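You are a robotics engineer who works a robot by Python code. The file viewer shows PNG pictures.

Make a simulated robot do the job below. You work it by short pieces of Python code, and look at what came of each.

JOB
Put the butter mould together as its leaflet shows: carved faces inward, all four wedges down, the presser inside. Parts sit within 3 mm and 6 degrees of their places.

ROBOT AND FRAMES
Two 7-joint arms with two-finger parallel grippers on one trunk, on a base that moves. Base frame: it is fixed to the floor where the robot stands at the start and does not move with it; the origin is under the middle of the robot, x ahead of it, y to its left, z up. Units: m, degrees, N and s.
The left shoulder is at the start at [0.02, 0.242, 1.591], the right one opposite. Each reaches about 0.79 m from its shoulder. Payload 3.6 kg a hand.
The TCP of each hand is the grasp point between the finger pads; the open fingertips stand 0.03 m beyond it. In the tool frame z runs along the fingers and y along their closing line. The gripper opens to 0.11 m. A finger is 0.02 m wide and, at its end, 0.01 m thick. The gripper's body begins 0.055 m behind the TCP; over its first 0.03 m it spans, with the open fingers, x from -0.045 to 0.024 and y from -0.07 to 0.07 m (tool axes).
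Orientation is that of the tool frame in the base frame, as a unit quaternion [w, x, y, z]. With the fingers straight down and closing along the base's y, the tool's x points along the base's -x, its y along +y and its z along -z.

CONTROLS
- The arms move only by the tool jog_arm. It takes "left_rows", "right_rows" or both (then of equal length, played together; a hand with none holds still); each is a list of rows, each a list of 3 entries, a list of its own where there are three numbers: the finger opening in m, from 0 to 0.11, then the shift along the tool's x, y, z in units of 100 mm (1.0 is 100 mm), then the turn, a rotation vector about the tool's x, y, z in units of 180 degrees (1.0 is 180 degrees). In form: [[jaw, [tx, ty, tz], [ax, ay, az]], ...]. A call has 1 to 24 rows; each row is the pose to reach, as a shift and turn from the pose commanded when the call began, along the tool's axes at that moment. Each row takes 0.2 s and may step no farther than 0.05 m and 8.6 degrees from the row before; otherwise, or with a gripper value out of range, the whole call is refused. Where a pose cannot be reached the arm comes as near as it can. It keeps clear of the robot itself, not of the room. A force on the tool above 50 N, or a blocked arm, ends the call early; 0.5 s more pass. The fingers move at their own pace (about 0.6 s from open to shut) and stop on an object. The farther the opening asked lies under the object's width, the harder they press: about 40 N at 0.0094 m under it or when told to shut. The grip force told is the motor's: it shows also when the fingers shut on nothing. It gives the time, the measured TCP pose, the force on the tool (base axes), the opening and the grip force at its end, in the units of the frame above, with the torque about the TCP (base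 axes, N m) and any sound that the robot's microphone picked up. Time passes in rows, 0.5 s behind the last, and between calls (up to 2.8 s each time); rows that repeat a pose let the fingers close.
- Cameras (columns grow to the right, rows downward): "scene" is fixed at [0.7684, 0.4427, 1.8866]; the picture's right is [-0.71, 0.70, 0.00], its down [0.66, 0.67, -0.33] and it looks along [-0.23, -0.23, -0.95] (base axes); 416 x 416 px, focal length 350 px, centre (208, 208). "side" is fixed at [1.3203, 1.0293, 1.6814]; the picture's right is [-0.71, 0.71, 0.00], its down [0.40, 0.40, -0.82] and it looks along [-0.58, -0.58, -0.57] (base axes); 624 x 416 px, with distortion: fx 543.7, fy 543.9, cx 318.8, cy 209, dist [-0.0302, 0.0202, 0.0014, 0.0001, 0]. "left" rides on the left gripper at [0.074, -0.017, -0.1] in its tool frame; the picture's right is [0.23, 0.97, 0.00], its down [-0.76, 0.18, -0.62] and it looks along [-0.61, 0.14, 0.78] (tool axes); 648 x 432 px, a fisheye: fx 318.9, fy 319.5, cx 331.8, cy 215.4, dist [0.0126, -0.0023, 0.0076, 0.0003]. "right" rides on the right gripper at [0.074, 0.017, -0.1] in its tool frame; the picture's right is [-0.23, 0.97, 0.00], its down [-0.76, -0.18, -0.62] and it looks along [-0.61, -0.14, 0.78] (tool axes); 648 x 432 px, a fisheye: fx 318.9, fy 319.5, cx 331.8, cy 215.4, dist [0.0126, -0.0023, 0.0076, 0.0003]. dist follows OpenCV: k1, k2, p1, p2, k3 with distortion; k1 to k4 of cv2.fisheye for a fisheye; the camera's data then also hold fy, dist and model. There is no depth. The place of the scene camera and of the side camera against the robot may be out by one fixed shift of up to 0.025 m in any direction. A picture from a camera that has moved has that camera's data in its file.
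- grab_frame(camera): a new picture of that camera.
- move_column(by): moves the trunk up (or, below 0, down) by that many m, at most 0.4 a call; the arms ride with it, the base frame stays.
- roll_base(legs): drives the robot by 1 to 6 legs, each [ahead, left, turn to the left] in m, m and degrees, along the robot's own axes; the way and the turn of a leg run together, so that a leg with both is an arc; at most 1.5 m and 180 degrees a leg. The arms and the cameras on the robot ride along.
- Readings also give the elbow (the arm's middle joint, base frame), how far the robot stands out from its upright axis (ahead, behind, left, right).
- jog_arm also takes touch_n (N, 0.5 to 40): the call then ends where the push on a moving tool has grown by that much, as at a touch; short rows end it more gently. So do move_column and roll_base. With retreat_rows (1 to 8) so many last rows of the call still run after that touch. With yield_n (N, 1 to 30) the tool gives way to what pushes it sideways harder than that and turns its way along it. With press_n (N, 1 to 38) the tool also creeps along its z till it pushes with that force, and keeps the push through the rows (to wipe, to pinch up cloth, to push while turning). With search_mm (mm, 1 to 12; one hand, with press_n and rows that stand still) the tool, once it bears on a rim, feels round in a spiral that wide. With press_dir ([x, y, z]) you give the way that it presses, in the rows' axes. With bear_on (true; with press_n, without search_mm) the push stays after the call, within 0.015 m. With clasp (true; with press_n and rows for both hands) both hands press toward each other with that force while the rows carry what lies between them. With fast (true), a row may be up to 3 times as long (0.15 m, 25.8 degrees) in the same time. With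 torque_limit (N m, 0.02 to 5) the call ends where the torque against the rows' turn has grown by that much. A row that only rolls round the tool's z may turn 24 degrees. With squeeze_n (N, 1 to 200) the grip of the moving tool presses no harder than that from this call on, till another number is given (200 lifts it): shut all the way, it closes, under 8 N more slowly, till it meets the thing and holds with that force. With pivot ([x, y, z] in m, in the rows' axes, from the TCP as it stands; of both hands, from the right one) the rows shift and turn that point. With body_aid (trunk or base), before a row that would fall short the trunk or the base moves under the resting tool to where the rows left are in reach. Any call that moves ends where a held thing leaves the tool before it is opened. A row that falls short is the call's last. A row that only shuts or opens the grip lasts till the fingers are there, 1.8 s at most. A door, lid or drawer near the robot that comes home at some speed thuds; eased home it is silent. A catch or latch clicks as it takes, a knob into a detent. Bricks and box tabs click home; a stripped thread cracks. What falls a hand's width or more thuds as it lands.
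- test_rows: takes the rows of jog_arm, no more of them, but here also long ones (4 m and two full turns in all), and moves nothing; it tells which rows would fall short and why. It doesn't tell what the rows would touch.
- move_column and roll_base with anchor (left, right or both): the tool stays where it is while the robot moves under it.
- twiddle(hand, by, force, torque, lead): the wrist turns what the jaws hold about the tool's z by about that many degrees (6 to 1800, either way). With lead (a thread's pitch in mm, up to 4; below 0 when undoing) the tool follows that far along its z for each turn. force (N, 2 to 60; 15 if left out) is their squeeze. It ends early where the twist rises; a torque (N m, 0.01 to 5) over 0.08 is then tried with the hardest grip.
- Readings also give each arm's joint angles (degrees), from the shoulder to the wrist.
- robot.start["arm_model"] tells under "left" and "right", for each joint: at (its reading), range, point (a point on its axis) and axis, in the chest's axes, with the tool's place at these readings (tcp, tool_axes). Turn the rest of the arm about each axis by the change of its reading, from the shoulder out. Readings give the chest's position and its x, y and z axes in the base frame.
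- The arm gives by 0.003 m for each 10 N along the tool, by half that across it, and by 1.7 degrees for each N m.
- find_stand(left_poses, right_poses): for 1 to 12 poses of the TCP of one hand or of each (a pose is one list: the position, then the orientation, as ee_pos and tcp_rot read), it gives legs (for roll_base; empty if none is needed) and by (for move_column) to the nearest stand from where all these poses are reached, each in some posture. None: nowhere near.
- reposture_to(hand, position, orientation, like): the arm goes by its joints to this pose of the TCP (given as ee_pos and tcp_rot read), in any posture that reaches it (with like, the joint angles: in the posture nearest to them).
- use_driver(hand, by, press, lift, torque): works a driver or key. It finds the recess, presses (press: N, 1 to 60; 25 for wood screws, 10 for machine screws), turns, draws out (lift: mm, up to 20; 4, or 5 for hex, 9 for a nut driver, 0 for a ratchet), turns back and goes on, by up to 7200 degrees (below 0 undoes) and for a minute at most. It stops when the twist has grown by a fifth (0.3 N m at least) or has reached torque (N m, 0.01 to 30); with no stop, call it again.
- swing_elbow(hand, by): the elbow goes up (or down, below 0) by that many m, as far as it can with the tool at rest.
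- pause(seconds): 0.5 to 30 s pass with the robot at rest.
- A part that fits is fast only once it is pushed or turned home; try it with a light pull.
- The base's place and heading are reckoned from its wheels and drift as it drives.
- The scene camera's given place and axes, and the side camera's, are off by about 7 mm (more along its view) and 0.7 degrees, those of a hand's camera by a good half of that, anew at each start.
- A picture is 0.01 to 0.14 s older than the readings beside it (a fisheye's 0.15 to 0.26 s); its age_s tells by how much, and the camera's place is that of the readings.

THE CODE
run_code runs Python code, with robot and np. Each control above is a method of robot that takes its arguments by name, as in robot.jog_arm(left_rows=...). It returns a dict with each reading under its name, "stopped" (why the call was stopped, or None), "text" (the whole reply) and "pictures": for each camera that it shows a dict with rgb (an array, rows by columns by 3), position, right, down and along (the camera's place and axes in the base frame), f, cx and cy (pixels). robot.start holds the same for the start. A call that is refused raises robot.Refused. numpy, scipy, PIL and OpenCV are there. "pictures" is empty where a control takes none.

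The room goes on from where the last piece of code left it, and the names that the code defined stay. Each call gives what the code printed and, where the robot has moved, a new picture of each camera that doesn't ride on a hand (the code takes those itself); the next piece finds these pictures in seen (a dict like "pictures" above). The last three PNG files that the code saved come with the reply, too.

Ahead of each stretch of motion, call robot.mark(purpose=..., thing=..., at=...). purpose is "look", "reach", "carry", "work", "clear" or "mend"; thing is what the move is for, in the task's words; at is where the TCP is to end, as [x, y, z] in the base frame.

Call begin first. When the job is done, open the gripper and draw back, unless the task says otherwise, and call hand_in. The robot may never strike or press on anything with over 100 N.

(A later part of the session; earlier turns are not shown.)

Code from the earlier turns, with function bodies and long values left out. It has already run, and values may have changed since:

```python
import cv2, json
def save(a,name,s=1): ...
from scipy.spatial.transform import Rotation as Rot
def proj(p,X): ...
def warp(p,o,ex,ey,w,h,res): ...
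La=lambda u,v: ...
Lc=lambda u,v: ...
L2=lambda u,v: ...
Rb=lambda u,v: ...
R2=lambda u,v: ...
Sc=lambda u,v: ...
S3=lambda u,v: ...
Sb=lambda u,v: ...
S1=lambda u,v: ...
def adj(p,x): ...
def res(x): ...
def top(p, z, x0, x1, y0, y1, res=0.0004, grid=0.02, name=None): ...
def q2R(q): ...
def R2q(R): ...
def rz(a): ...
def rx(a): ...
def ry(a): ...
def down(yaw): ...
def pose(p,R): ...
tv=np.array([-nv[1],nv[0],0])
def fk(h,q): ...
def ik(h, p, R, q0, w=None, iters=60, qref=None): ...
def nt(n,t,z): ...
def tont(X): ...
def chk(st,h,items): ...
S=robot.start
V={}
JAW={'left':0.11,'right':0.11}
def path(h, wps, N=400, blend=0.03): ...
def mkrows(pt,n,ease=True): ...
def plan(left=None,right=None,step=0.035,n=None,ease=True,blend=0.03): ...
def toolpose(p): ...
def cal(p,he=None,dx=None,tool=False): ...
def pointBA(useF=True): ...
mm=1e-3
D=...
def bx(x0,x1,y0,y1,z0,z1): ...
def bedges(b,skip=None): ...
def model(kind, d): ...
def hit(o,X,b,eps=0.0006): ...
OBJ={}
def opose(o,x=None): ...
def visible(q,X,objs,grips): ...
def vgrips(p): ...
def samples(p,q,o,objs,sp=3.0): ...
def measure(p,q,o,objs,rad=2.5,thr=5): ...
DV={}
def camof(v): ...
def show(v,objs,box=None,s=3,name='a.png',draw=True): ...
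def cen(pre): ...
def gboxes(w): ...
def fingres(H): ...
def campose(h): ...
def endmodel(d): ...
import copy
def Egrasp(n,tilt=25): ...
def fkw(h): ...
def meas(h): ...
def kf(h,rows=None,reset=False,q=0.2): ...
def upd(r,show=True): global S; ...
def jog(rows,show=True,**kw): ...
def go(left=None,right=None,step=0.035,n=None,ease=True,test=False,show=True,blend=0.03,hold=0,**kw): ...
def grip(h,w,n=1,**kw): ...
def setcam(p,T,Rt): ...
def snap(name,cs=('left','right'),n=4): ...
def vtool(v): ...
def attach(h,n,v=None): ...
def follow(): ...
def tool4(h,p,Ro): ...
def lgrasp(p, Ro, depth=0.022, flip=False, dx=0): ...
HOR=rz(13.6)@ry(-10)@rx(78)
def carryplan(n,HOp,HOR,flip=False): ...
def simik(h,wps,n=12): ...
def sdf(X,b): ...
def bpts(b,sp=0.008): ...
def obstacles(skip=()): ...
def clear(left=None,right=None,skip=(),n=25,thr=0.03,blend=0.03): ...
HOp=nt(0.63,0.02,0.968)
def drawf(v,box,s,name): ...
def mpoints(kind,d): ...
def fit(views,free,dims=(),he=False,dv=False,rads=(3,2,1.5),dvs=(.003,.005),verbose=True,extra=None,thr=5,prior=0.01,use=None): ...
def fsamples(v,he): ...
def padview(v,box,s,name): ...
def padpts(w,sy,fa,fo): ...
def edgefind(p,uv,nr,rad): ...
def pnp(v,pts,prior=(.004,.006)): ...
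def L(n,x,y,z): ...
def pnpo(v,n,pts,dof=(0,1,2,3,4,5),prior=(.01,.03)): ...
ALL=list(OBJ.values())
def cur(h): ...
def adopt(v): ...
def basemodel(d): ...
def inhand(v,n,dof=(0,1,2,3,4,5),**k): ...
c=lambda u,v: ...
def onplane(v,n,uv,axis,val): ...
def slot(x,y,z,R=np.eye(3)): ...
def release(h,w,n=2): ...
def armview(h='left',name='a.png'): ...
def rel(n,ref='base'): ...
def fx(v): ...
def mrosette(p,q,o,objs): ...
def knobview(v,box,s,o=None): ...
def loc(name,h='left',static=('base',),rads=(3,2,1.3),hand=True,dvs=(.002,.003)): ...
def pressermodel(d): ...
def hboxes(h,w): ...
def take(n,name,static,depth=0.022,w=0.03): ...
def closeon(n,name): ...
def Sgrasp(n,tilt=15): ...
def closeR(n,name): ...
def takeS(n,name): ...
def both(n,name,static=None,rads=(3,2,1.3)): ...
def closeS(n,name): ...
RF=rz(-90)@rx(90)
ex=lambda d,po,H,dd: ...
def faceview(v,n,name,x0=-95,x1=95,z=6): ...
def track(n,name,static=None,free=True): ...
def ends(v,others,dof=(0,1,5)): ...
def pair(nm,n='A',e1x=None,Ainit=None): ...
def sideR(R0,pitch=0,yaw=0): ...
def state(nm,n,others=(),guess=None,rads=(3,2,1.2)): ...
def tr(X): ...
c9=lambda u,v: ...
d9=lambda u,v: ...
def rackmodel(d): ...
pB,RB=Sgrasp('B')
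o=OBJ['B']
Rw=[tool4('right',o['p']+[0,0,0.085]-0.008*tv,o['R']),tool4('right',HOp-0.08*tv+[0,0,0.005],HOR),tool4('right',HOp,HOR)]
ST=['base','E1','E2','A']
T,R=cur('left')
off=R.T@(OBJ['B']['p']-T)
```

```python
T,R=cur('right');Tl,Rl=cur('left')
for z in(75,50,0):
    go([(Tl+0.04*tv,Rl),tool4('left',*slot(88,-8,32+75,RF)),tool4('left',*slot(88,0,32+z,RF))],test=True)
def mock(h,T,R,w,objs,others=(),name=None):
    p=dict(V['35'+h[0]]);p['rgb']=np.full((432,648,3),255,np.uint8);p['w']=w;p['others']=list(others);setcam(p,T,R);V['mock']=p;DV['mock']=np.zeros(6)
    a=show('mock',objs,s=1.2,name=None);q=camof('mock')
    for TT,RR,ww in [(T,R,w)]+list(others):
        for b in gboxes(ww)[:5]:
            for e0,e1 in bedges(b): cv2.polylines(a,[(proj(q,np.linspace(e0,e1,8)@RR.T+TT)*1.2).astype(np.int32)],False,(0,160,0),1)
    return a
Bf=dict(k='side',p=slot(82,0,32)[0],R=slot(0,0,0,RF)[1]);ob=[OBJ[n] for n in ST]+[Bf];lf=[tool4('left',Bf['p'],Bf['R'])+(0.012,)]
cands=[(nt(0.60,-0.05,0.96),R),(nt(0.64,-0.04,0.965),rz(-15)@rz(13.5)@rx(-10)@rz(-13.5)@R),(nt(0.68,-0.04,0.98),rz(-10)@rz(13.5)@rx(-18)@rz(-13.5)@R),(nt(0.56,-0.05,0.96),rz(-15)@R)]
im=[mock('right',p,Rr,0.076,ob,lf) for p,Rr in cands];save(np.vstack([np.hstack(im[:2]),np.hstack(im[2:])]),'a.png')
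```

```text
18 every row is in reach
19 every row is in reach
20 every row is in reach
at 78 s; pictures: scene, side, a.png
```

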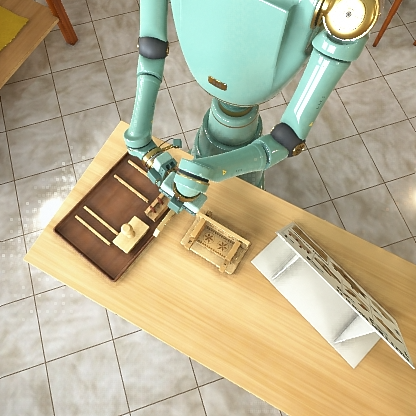

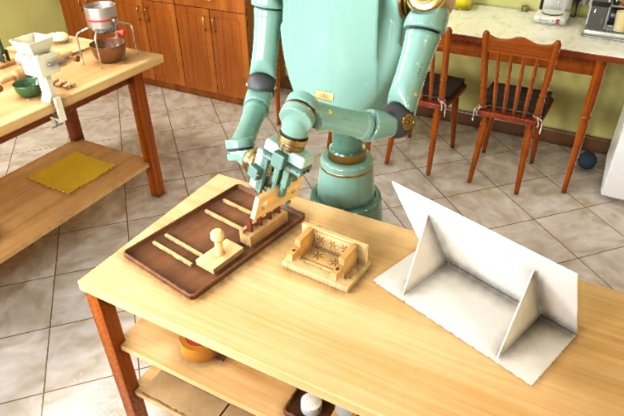

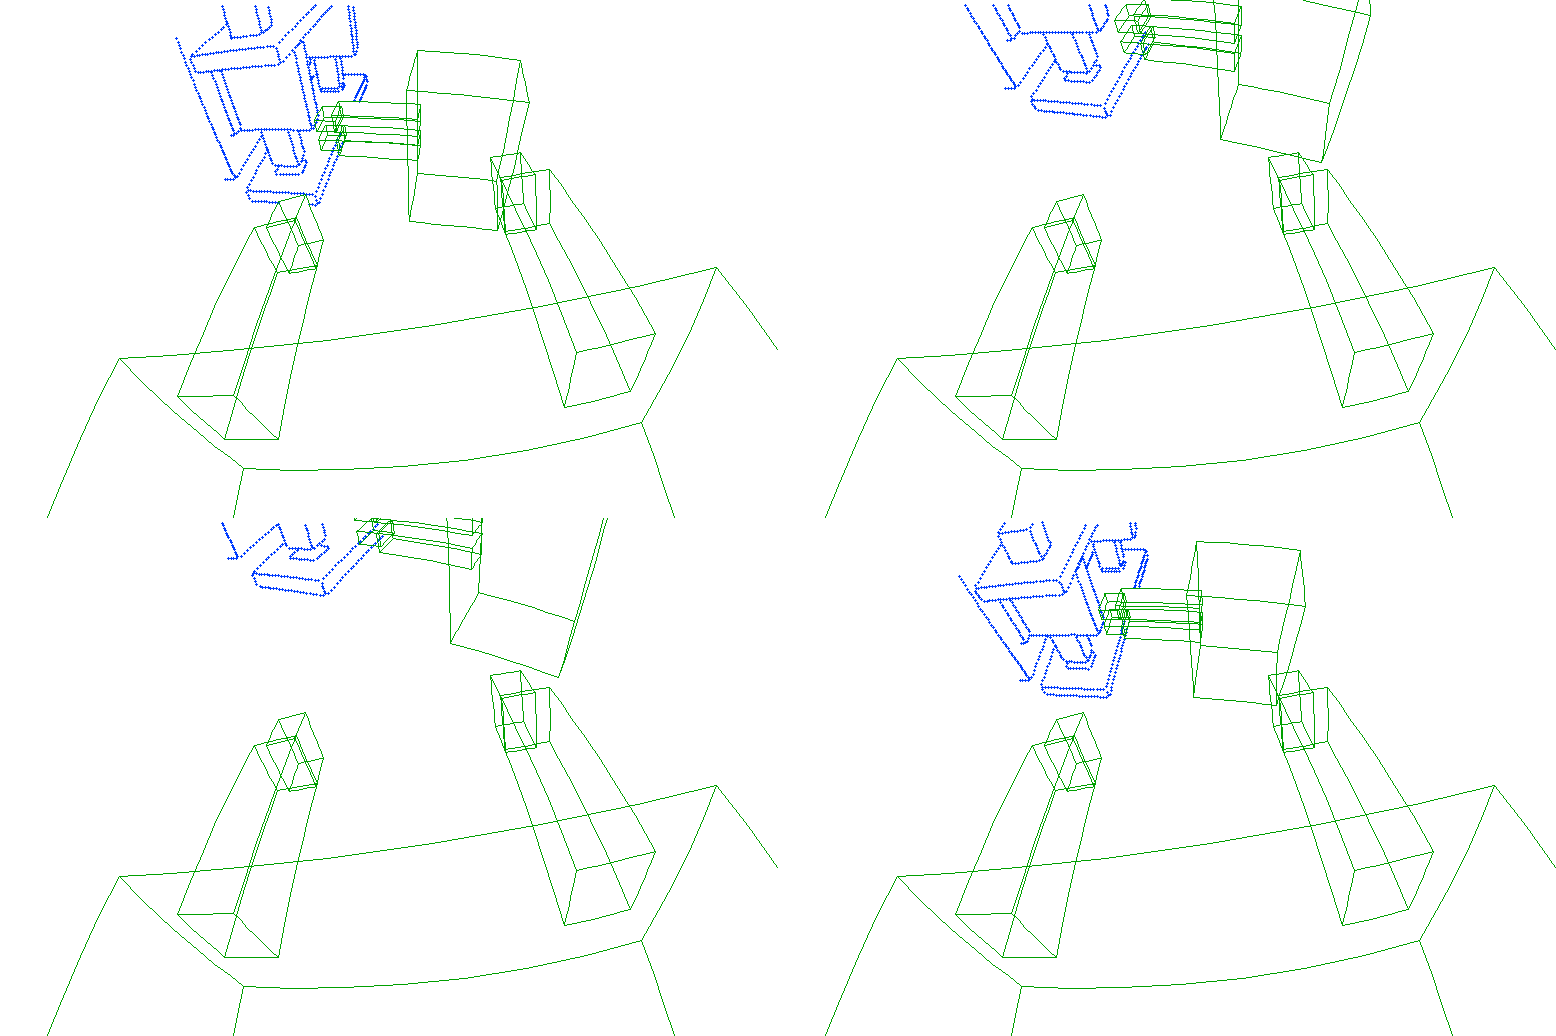

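```python
Rw=[(T-0.04*R[:,2],R,0.076),(nt(0.595,-0.055,0.962),R,0.076)]
Lw=[(Tl+0.04*tv,Rl),tool4('left',*slot(70,-8,32+85,RF)),tool4('left',*slot(88,0,32+58,RF))]
JAW['right']=0.076;S['right_width']=0.076
clear(Lw,Rw,n=40);simik('left',Lw)
robot.mark(purpose='clear',thing='side board',at=cur('right')[0].tolist())
release('right',0.076,1)
robot.mark(purpose='carry',thing='side board',at=Lw[-1][0].tolist())
go(Lw,Rw,hold=1);follow()
snap('36',('left',));fit({'36l':ST+['B']},{},dv=True,rads=(5,3,2,1.3),use=ST,dvs=(.002,.003));adopt('36l');follow();rel('B')
show('36l',ALL,s=2,name='a.png');armview(name='b.png')
```

```text
clearances: [('r.tips', 'l.held', (5.1), 0.03), ('l.held', 'r.tips', (5.4), 0.03), ('l.held', 'r.fing', (7.8), 0.0), ('r.fing', 'l.held', (7.8), 0.0), ('l.held', 'E1', (19.5), 1.0), ('l.held', 'E2', (21.7), 1.0), ('r.body', 'rack', (25.5), 0.0)]
left err 0.0000 [  53.    9.  -38.   43.   66. -103.  -41.] elbow [0.433 0.218 1.181]
t 83.3 stopped: None ["left joints allow a turn about the tool's z of: [130.0, -240.0]", "right joints allow a turn about the tool's z of: [200.0, -170.0]"] chest z 1.3612
  l nt [0.7087 0.1525 0.9402] F [-0.1, -0.2, -0.1] T [0.0, -0.02, -0.01] w 0.0115 g 39.9 q [53, 9, -38, 42, 66, -103, -41] el [0.433 0.218 1.183]
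  r nt [ 0.5967 -0.0555  0.9603] F [-0.1, -0.2, -0.4] T [0.02, 0.02, 0.01] w 0.0759 g 0.0 q [14, 7, -23, 73, 113, -61, -1] el [ 0.277 -0.331  1.063]
  ! left off the aim by [-1.7  2.5  0.4] [-0.17 -0.09 -0.05]
n 472 ros 5 rms 0.582
  36l [ 2.29  0.99  0.22 -4.71  6.81  8.33] sd [0.24 0.2  0.2  1.43 1.86 0.98]
bias left [ 1.5  2.6  1.2 -7.3 -1.8  3.2]
B in base [88.03  3.71 90.54] [ 89.61  -0.36 -89.57]
axis6 [-0.65 -0.57  0.5 ] wrist [0.711 0.153 1.131]
at 83 s; pictures: scene, side, a.png, b.png
```

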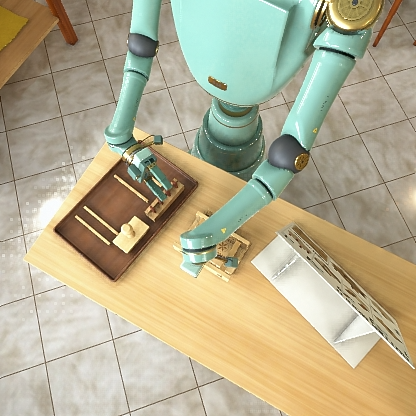

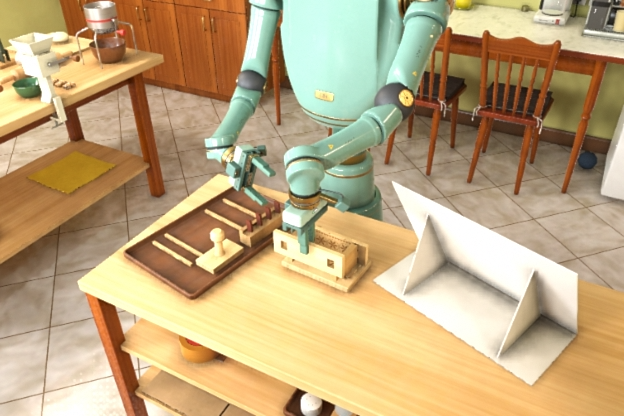

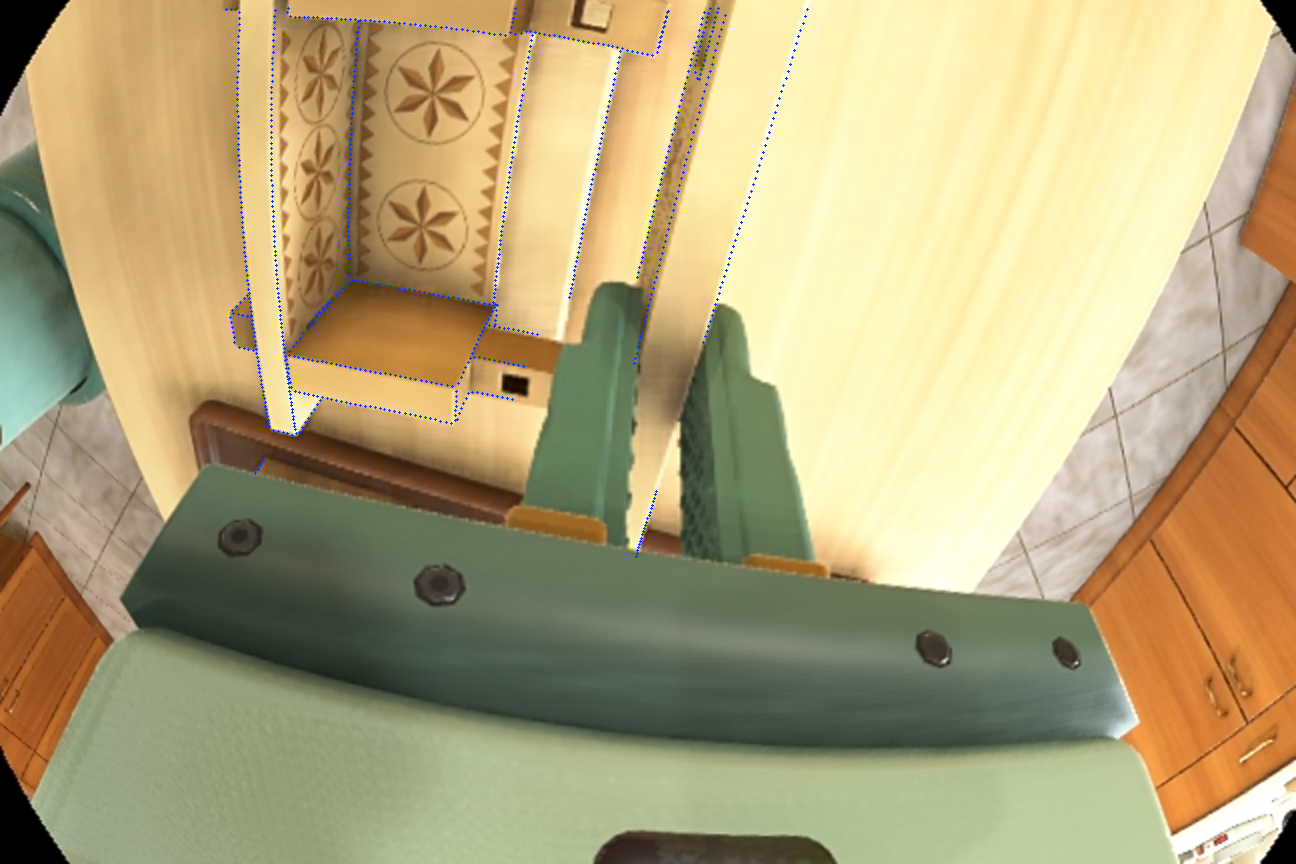

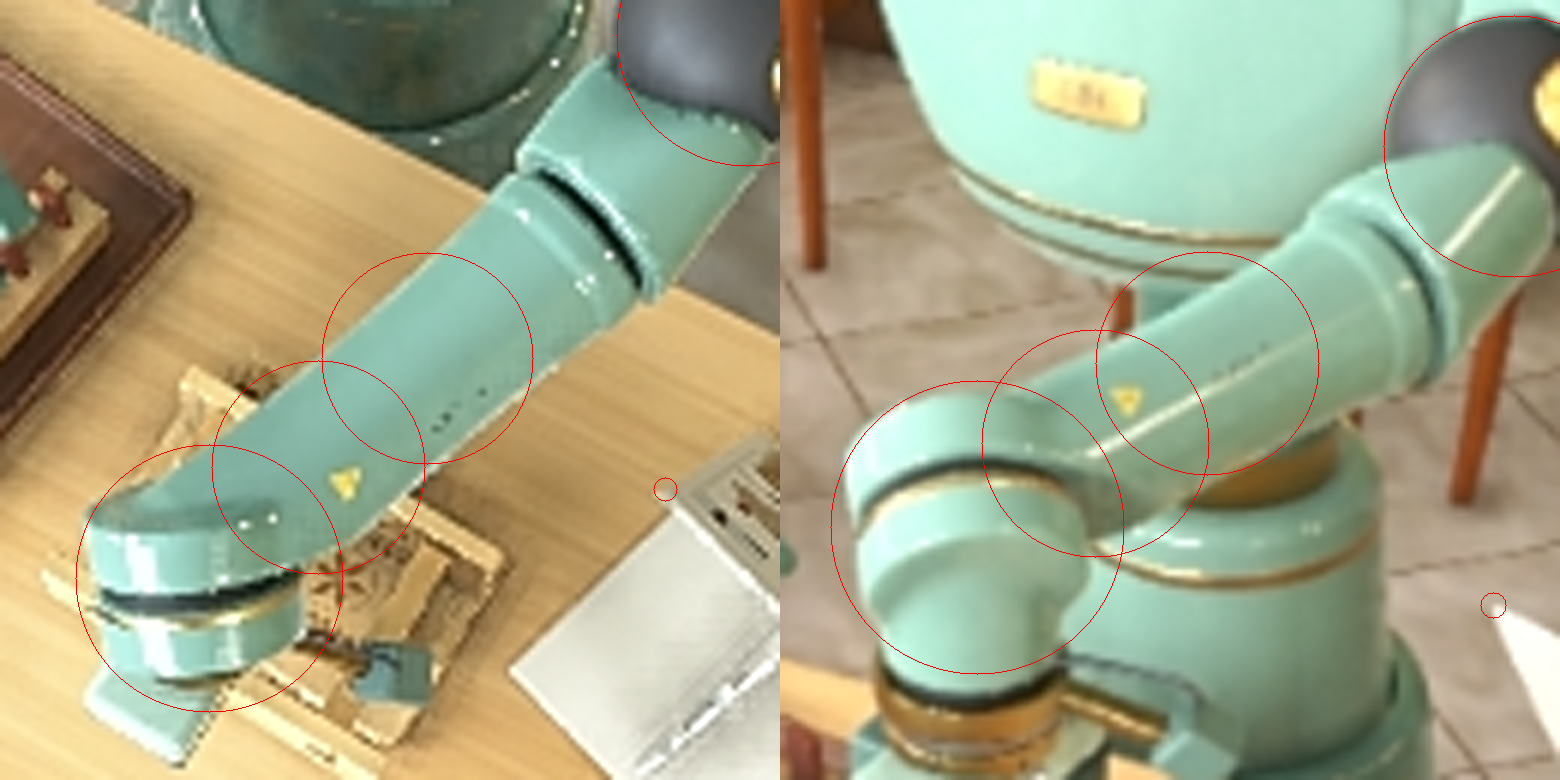

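```python
robot.mark(purpose='carry',thing='side board',at=(cur('left')[0]-[0,0,0.056]).tolist())
upd(robot.move_column(by=-0.056,anchor='right'))
upd(robot.pause(seconds=0.5),False)
for h in('left','right'): kf(h,reset=True)
follow();snap('37')
vw={'37l':ST+['B'],'37r':ST+['B']}
fit(vw,{},dv=True,rads=(5,3,2,1.3),use=ST,dvs=(.002,.003));adopt('37l');adopt('37r');follow();rel('B')
show('37l',ALL,(20,0,520,300),3,'a.png');show('37r',ALL,(110,0,370,200),6,name='b.png')
```

```text
t 84.8 stopped: None [] chest z 1.3056
  l nt [0.7088 0.1518 0.8851] F [-0.2, 0.0, -0.2] T [0.01, 0.01, 0.03] w 0.0115 g 39.9 q [49, 7, -27, 48, 58, -109, -40] el [0.426 0.213 1.107]
  r nt [ 0.5971 -0.0554  0.9608] F [0.3, 0.1, 0.6] T [0.01, -0.02, -0.02] w 0.0759 g 0.1 q [14, 11, -25, 88, 106, -58, 14] el [ 0.274 -0.348  1.008]
n 849 ros 5 rms 0.474
  37l [-0.64 -0.23 -1.89 -2.45  1.35  1.92] sd [0.07 0.07 0.15 0.77 1.27 0.57]
  37r [-0.71 -0.88  0.92 -0.18  1.68 -1.91] sd [0.31 0.42 0.4  1.75 1.68 1.41]
bias left [ 0.9  2.4 -0.6 -9.8 -0.4  5.2]
bias right [-2.1 -0.9  0.7 -2.3  1.6 -2.7]
B in base [87.94  2.78 33.52] [ 89.47  -0.42 -89.31]
at 85 s; pictures: scene, side, a.png, b.png
```

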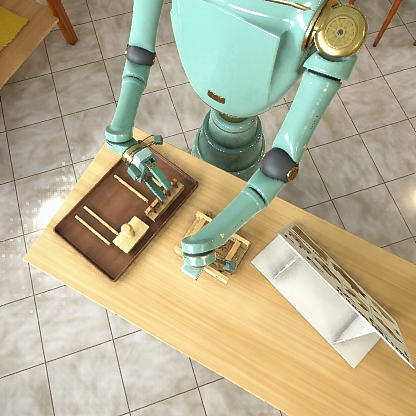

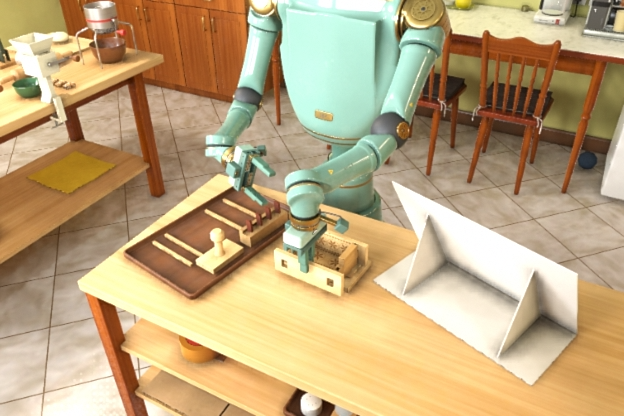

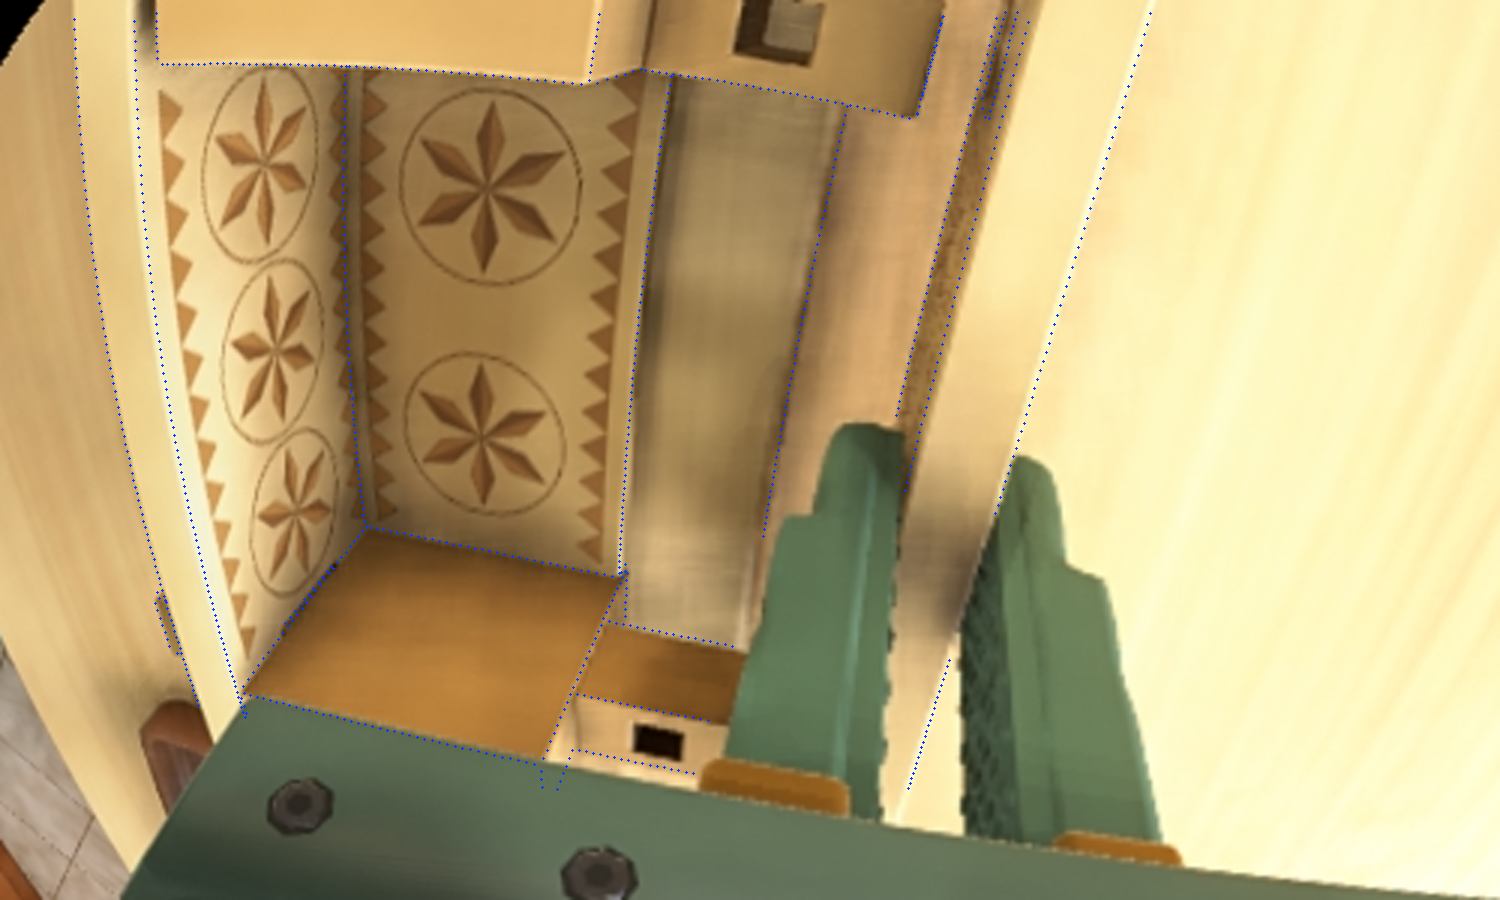

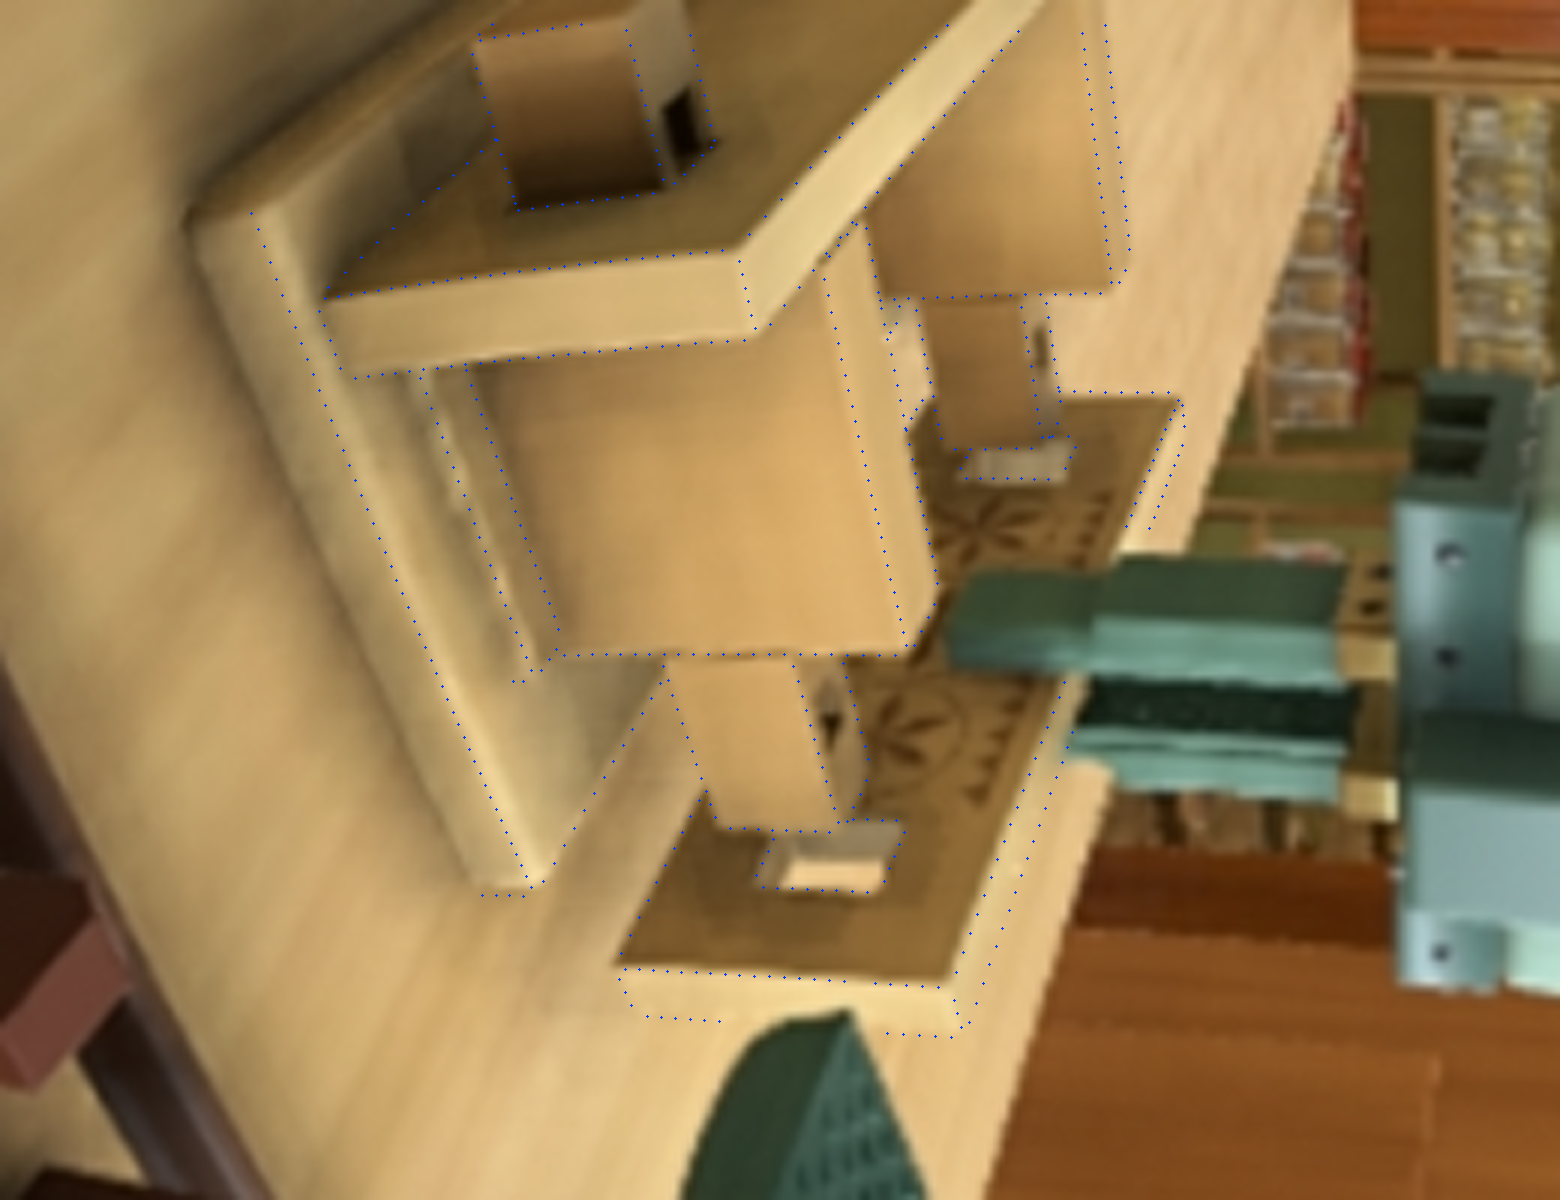

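```python
vw={v:ST for v in['33l','33r','35l','35r']};vw['36l']=ST;vw['37l']=ST+['B'];vw['37r']=ST+['B']
fit(vw,{n:(0,1,2,3,4,5) for n in('E1','E2','A')},dims=['rh'],dv=True,use=ST,rads=(2,1.3,1.0),prior=.002,dvs=(.002,.004))
for n in('E1','E2','A'): rel(n)
adopt('37l');adopt('37r');follow();rel('B')
fit({'37l':ST+['B'],'37r':ST+['B']},{'B':(0,1,2,3,4,5)},rads=(2,1.3,1.0),prior=.002);rel('B')
def inb(X): return (OBJ['base']['R'].T@(X-OBJ['base']['p'])/mm).round(2)
def joints(): print('mortises',[inb(L('B',s*63.3,0,6)) for s in(1,-1)],'tips',[inb(L(k,68,0,0)) for k in('E2','E1')])
joints()
show('37l',ALL,(20,0,520,300),3,'a.png');show('37r',ALL,(180,40,330,190),8,name='b.png')
```

```text
n 3384 ros 13 rms 0.37
  E1 nt [0.626  0.2163 0.8456] rpy [ 8.984e+01 -1.000e-02  1.328e+01] sd [0.08 0.08 0.17 1.75 1.29 1.05]
  E2 nt [0.6224 0.0901 0.8458] rpy [ 9.017e+01 -9.000e-02  1.353e+01] sd [0.08 0.08 0.12 1.6  1.22 1.08]
  A nt [0.5843 0.153  0.8455] rpy [ 90.01   0.14 103.4 ] sd [0.06 0.07 0.14 1.04 1.17 0.75]
{'rh': 7.89}
  33l [ 1.15  0.79  0.31 -0.96  2.31  3.46] sd [0.32 0.37 0.36 1.84 1.36 0.93]
  33r [-0.51 -1.95 -0.22 -1.34 -4.17 -3.98] sd [0.32 0.27 0.37 1.47 1.66 1.1 ]
  35l [ 0.55  0.5  -0.51  0.57  2.18  2.96] sd [0.26 0.29 0.34 1.74 1.28 0.86]
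  35r [-0.75 -0.93  1.15 -3.01 -2.83  1.71] sd [0.31 0.27 0.36 1.47 1.63 1.05]
  36l [ 1.99  1.02  0.49 -4.61  4.76  9.29] sd [0.26 0.21 0.24 1.55 2.01 1.04]
  37l [-0.89 -0.73 -1.33  0.88 -1.86 -0.7 ] sd [0.1  0.13 0.2  1.28 1.39 0.87]
  37r [-0.41 -1.77  1.72 -0.03  1.23 -0.15] sd [0.33 0.38 0.42 1.79 1.67 1.37]
E1 in base [ 4.47 63.04 32.51] [ 8.984e+01 -1.000e-02 -2.000e-01]
E2 in base [  0.52 -63.18  32.72] [ 9.017e+01 -9.000e-02  5.000e-02]
A in base [-37.4   -0.17  32.45] [90.01  0.14 89.92]
bias left [ 0.6  1.9 -0.1 -6.5 -3.6  2.5]
bias right [-1.8 -1.8  1.5 -2.2  1.2 -0.9]
B in base [87.73  2.45 34.08] [ 89.69  -0.28 -89.46]
n 220 ros 0 rms 0.335
  B nt [0.7095 0.1555 0.8471] rpy [ 89.61  -0.25 -76.09] sd [0.06 0.23 0.14 1.48 0.97 1.01]
B in base [87.79  1.94 33.99] [ 89.61  -0.25 -89.57]
mortises [array([ 82.27, -61.4 ,  34.31]), array([81.31, 65.19, 33.76])] tips [array([ 68.52, -63.12,  32.83]), array([72.47, 62.8 , 32.52])]
at 85 s; pictures: a.png, b.png
```

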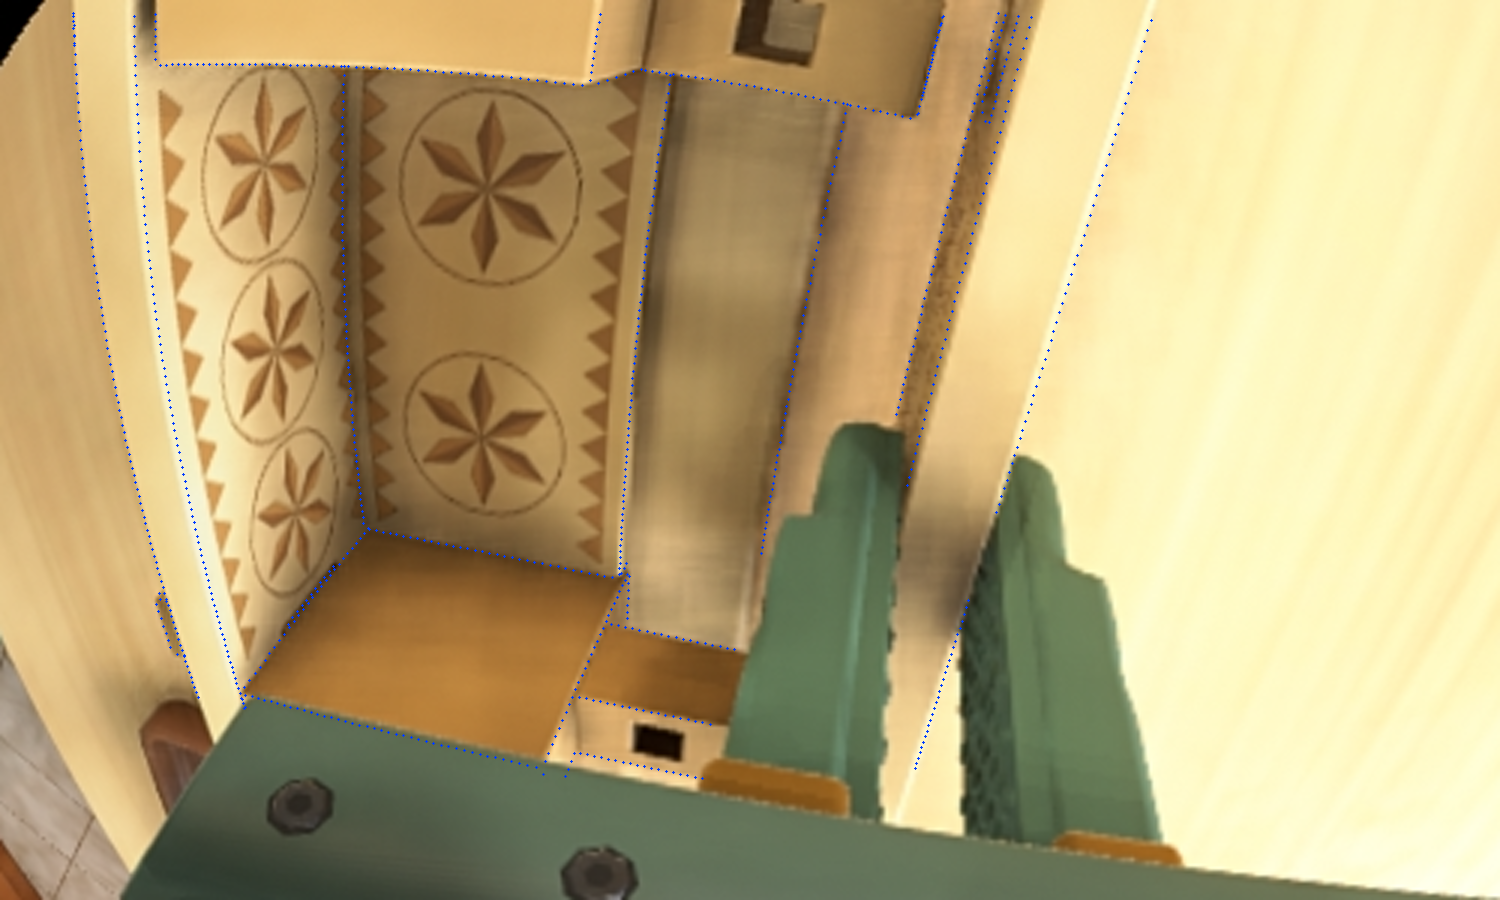

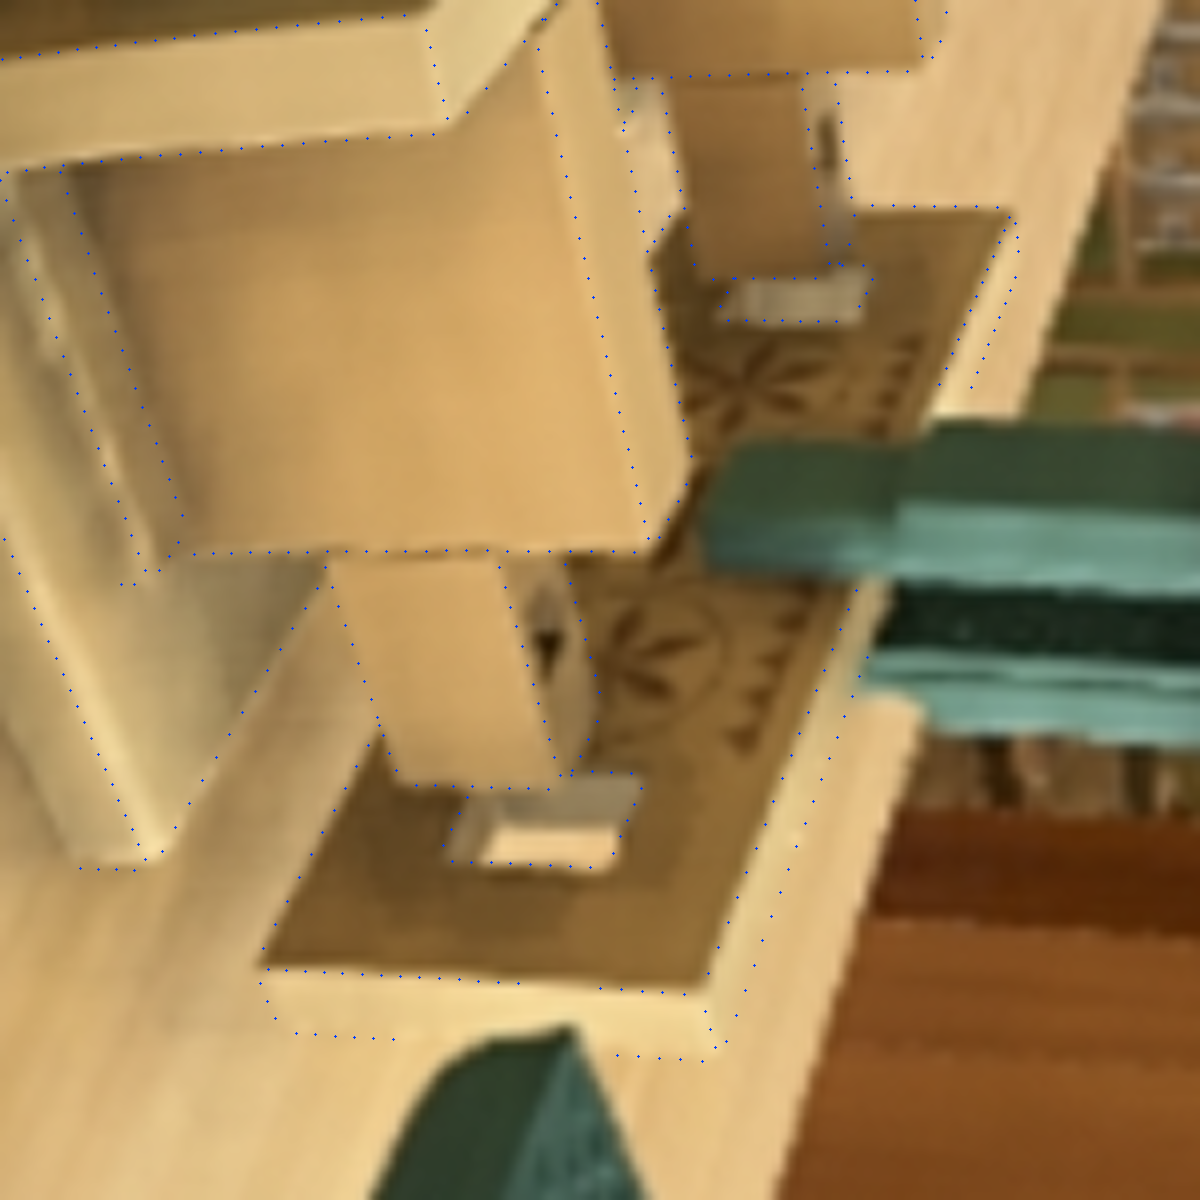

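```python
attach('left','B')
Lw=[tool4('left',*slot(80.5,-0.15,32.7,rz(-0.05)@RF))]
robot.mark(purpose='carry',thing='side board',at=Lw[-1][0].tolist())
go(Lw,n=3,hold=2)
def stateB(nm,move=()):
    follow();snap(nm);vw={nm+k:ST+['B'] for k in'lr'}
    fit(vw,{},dv=True,rads=(3,1.5),use=['base'] if move else ST,dvs=(.001,.002),verbose=False)
    for e in move:
        p0=OBJ[e]['p'].copy();best=[]
        for dx in np.arange(-10,5.1,0.75):
            OBJ[e]['p']=p0+OBJ['base']['R'][:,0]*dx*mm;sc=0
            for v in vw:
                q=camof(v);m=measure(V[v],q,OBJ[e],[OBJ[k] for k in vw[v]],rad=1.0)
                if m is not None:
                    E=model(OBJ[e]['k'],D)[1][m['ei']];dr=np.abs((E[:,1]-E[:,0])@OBJ[e]['R'].T@OBJ['base']['R'][:,0]);sc+=(m['w']*(dr<0.002)).sum()
            best.append((sc,dx))
        OBJ[e]['p']=p0+OBJ['base']['R'][:,0]*max(best)[1]*mm
    fit(vw,{e:(0,1,5) for e in move},dv=True,rads=(2,1.2),use=ST,prior=.002,dvs=(.0015,.003),verbose=False)
    for e in move: rel(e)
    adopt(nm+'l');adopt(nm+'r');follow();rel('B')
    k=copy.deepcopy(OBJ['B']);fit(vw,{'B':(0,1,2,3,4,5)},rads=(2,1.2),prior=.002,verbose=False);print(' own fit',end=' ');rel('B');joints()
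    OBJ['B']['p']=(OBJ['B']['p']+k['p'])/2;OBJ['B']['R']=Rot.from_matrix([k['R'],OBJ['B']['R']]).mean().as_matrix();attach('left','B')
stateB('38')
save(np.hstack([show('38l',ALL,(280,0,380,80),7,None),show('38r',ALL,(220,100,320,180),7,None)]),'b.png')
```

```text
in hand [ 1.59 -0.08 38.03] [-8.9920e+01  4.0000e-02 -1.7994e+02]
t 86.4 stopped: None ["left joints allow a turn about the tool's z of: [140.0, -240.0]"] chest z 1.3057
  l nt [0.7001 0.1493 0.8828] F [0.2, 0.0, 0.1] T [0.01, 0.01, 0.02] w 0.0115 g 40.3 q [47, 7, -27, 53, 59, -111, -38] el [0.419 0.214 1.096]
  r nt [ 0.5972 -0.0555  0.9603] F [-0.3, -0.1, -0.7] T [-0.01, 0.0, 0.01] w 0.0759 g 0.0 q [14, 11, -25, 88, 106, -58, 14] el [ 0.274 -0.348  1.008]
bias left [ 0.4  2.1  0.5 -4.5 -5.1  2.9]
bias right [-2.1 -2.   1.7 -2.9  1.1 -1.3]
B in base [79.55 -0.19 32.61] [ 90.04   0.12 -90.08]
 own fit B in base [ 7.956e+01 -2.000e-02  3.255e+01] [ 8.999e+01  9.000e-02 -9.011e+01]
mortises [array([ 73.43, -63.31,  32.45]), array([73.68, 63.29, 32.64])] tips [array([ 68.52, -63.12,  32.83]), array([72.47, 62.8 , 32.52])]
in hand [ 1.67 -0.08 38.06] [-8.9950e+01  5.0000e-02 -1.7992e+02]
at 86 s; pictures: scene, side, b.png
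```

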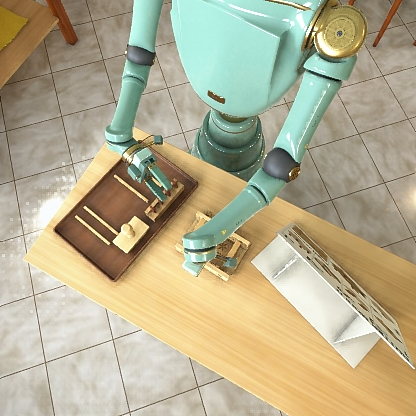

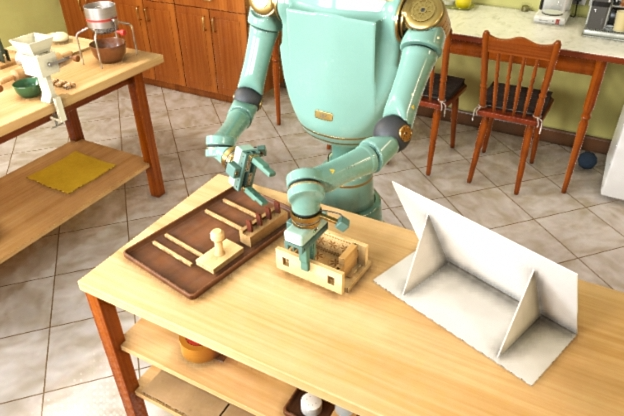

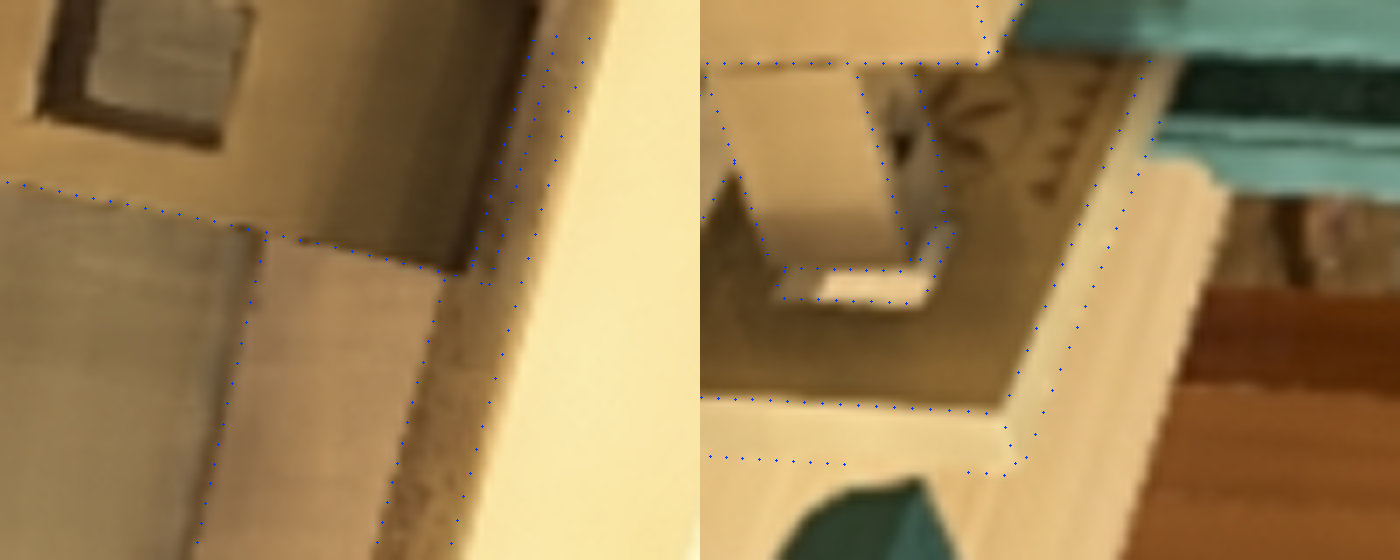

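```python
Lw=[tool4('left',*slot(71.5,-0.2,32.7,rz(-0.05)@RF))]
robot.mark(purpose='work',thing='side board',at=Lw[-1][0].tolist())
go(Lw,n=4,hold=2,touch_n=4)
stateB('39',move=('E1','E2','A'))
show('39l',ALL,(20,0,520,300),3,'a.png');show('39r',ALL,(150,0,330,190),6,name='b.png')
```

```text
t 87.8 stopped: None ["left joints allow a turn about the tool's z of: [140.0, -240.0]"] chest z 1.3057
  l nt [0.6949 0.1494 0.8818] F [0.6, -0.3, -1.0] T [0.0, 0.02, 0.0] w 0.0115 g 40.2 q [45, 8, -26, 56, 60, -113, -37] el [0.415 0.218 1.09 ]
  r nt [ 0.5971 -0.0554  0.9603] F [0.4, 0.8, 0.6] T [0.01, 0.03, -0.02] w 0.0759 g 0.0 q [14, 11, -25, 88, 106, -58, 14] el [ 0.274 -0.348  1.008]
E1 in base [ 3.54 63.13 32.51] [ 8.984e+01 -1.000e-02  9.000e-02]
E2 in base [  0.25 -63.47  32.72] [ 9.017e+01 -9.000e-02 -2.000e-02]
A in base [-37.48  -0.19  32.45] [90.01  0.14 89.94]
bias left [ 0.8  1.8  1.5 -1.3 -5.9  0.2]
bias right [-1.7 -2.   1.6 -3.3  2.   0.1]
B in base [72.43 -0.6  33.19] [ 90.09   0.22 -90.24]
 own fit B in base [72.56  0.12 32.55] [ 89.95   0.13 -90.18]
mortises [array([ 66.36, -63.16,  32.41]), array([66.76, 63.44, 32.7 ])] tips [array([ 68.25, -63.5 ,  32.83]), array([71.54, 63.24, 32.52])]
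in hand [ 2.030e+00 -1.000e-02  3.838e+01] [-9.0020e+01  1.0000e-01 -1.7995e+02]
at 88 s; pictures: scene, side, a.png, b.png
```

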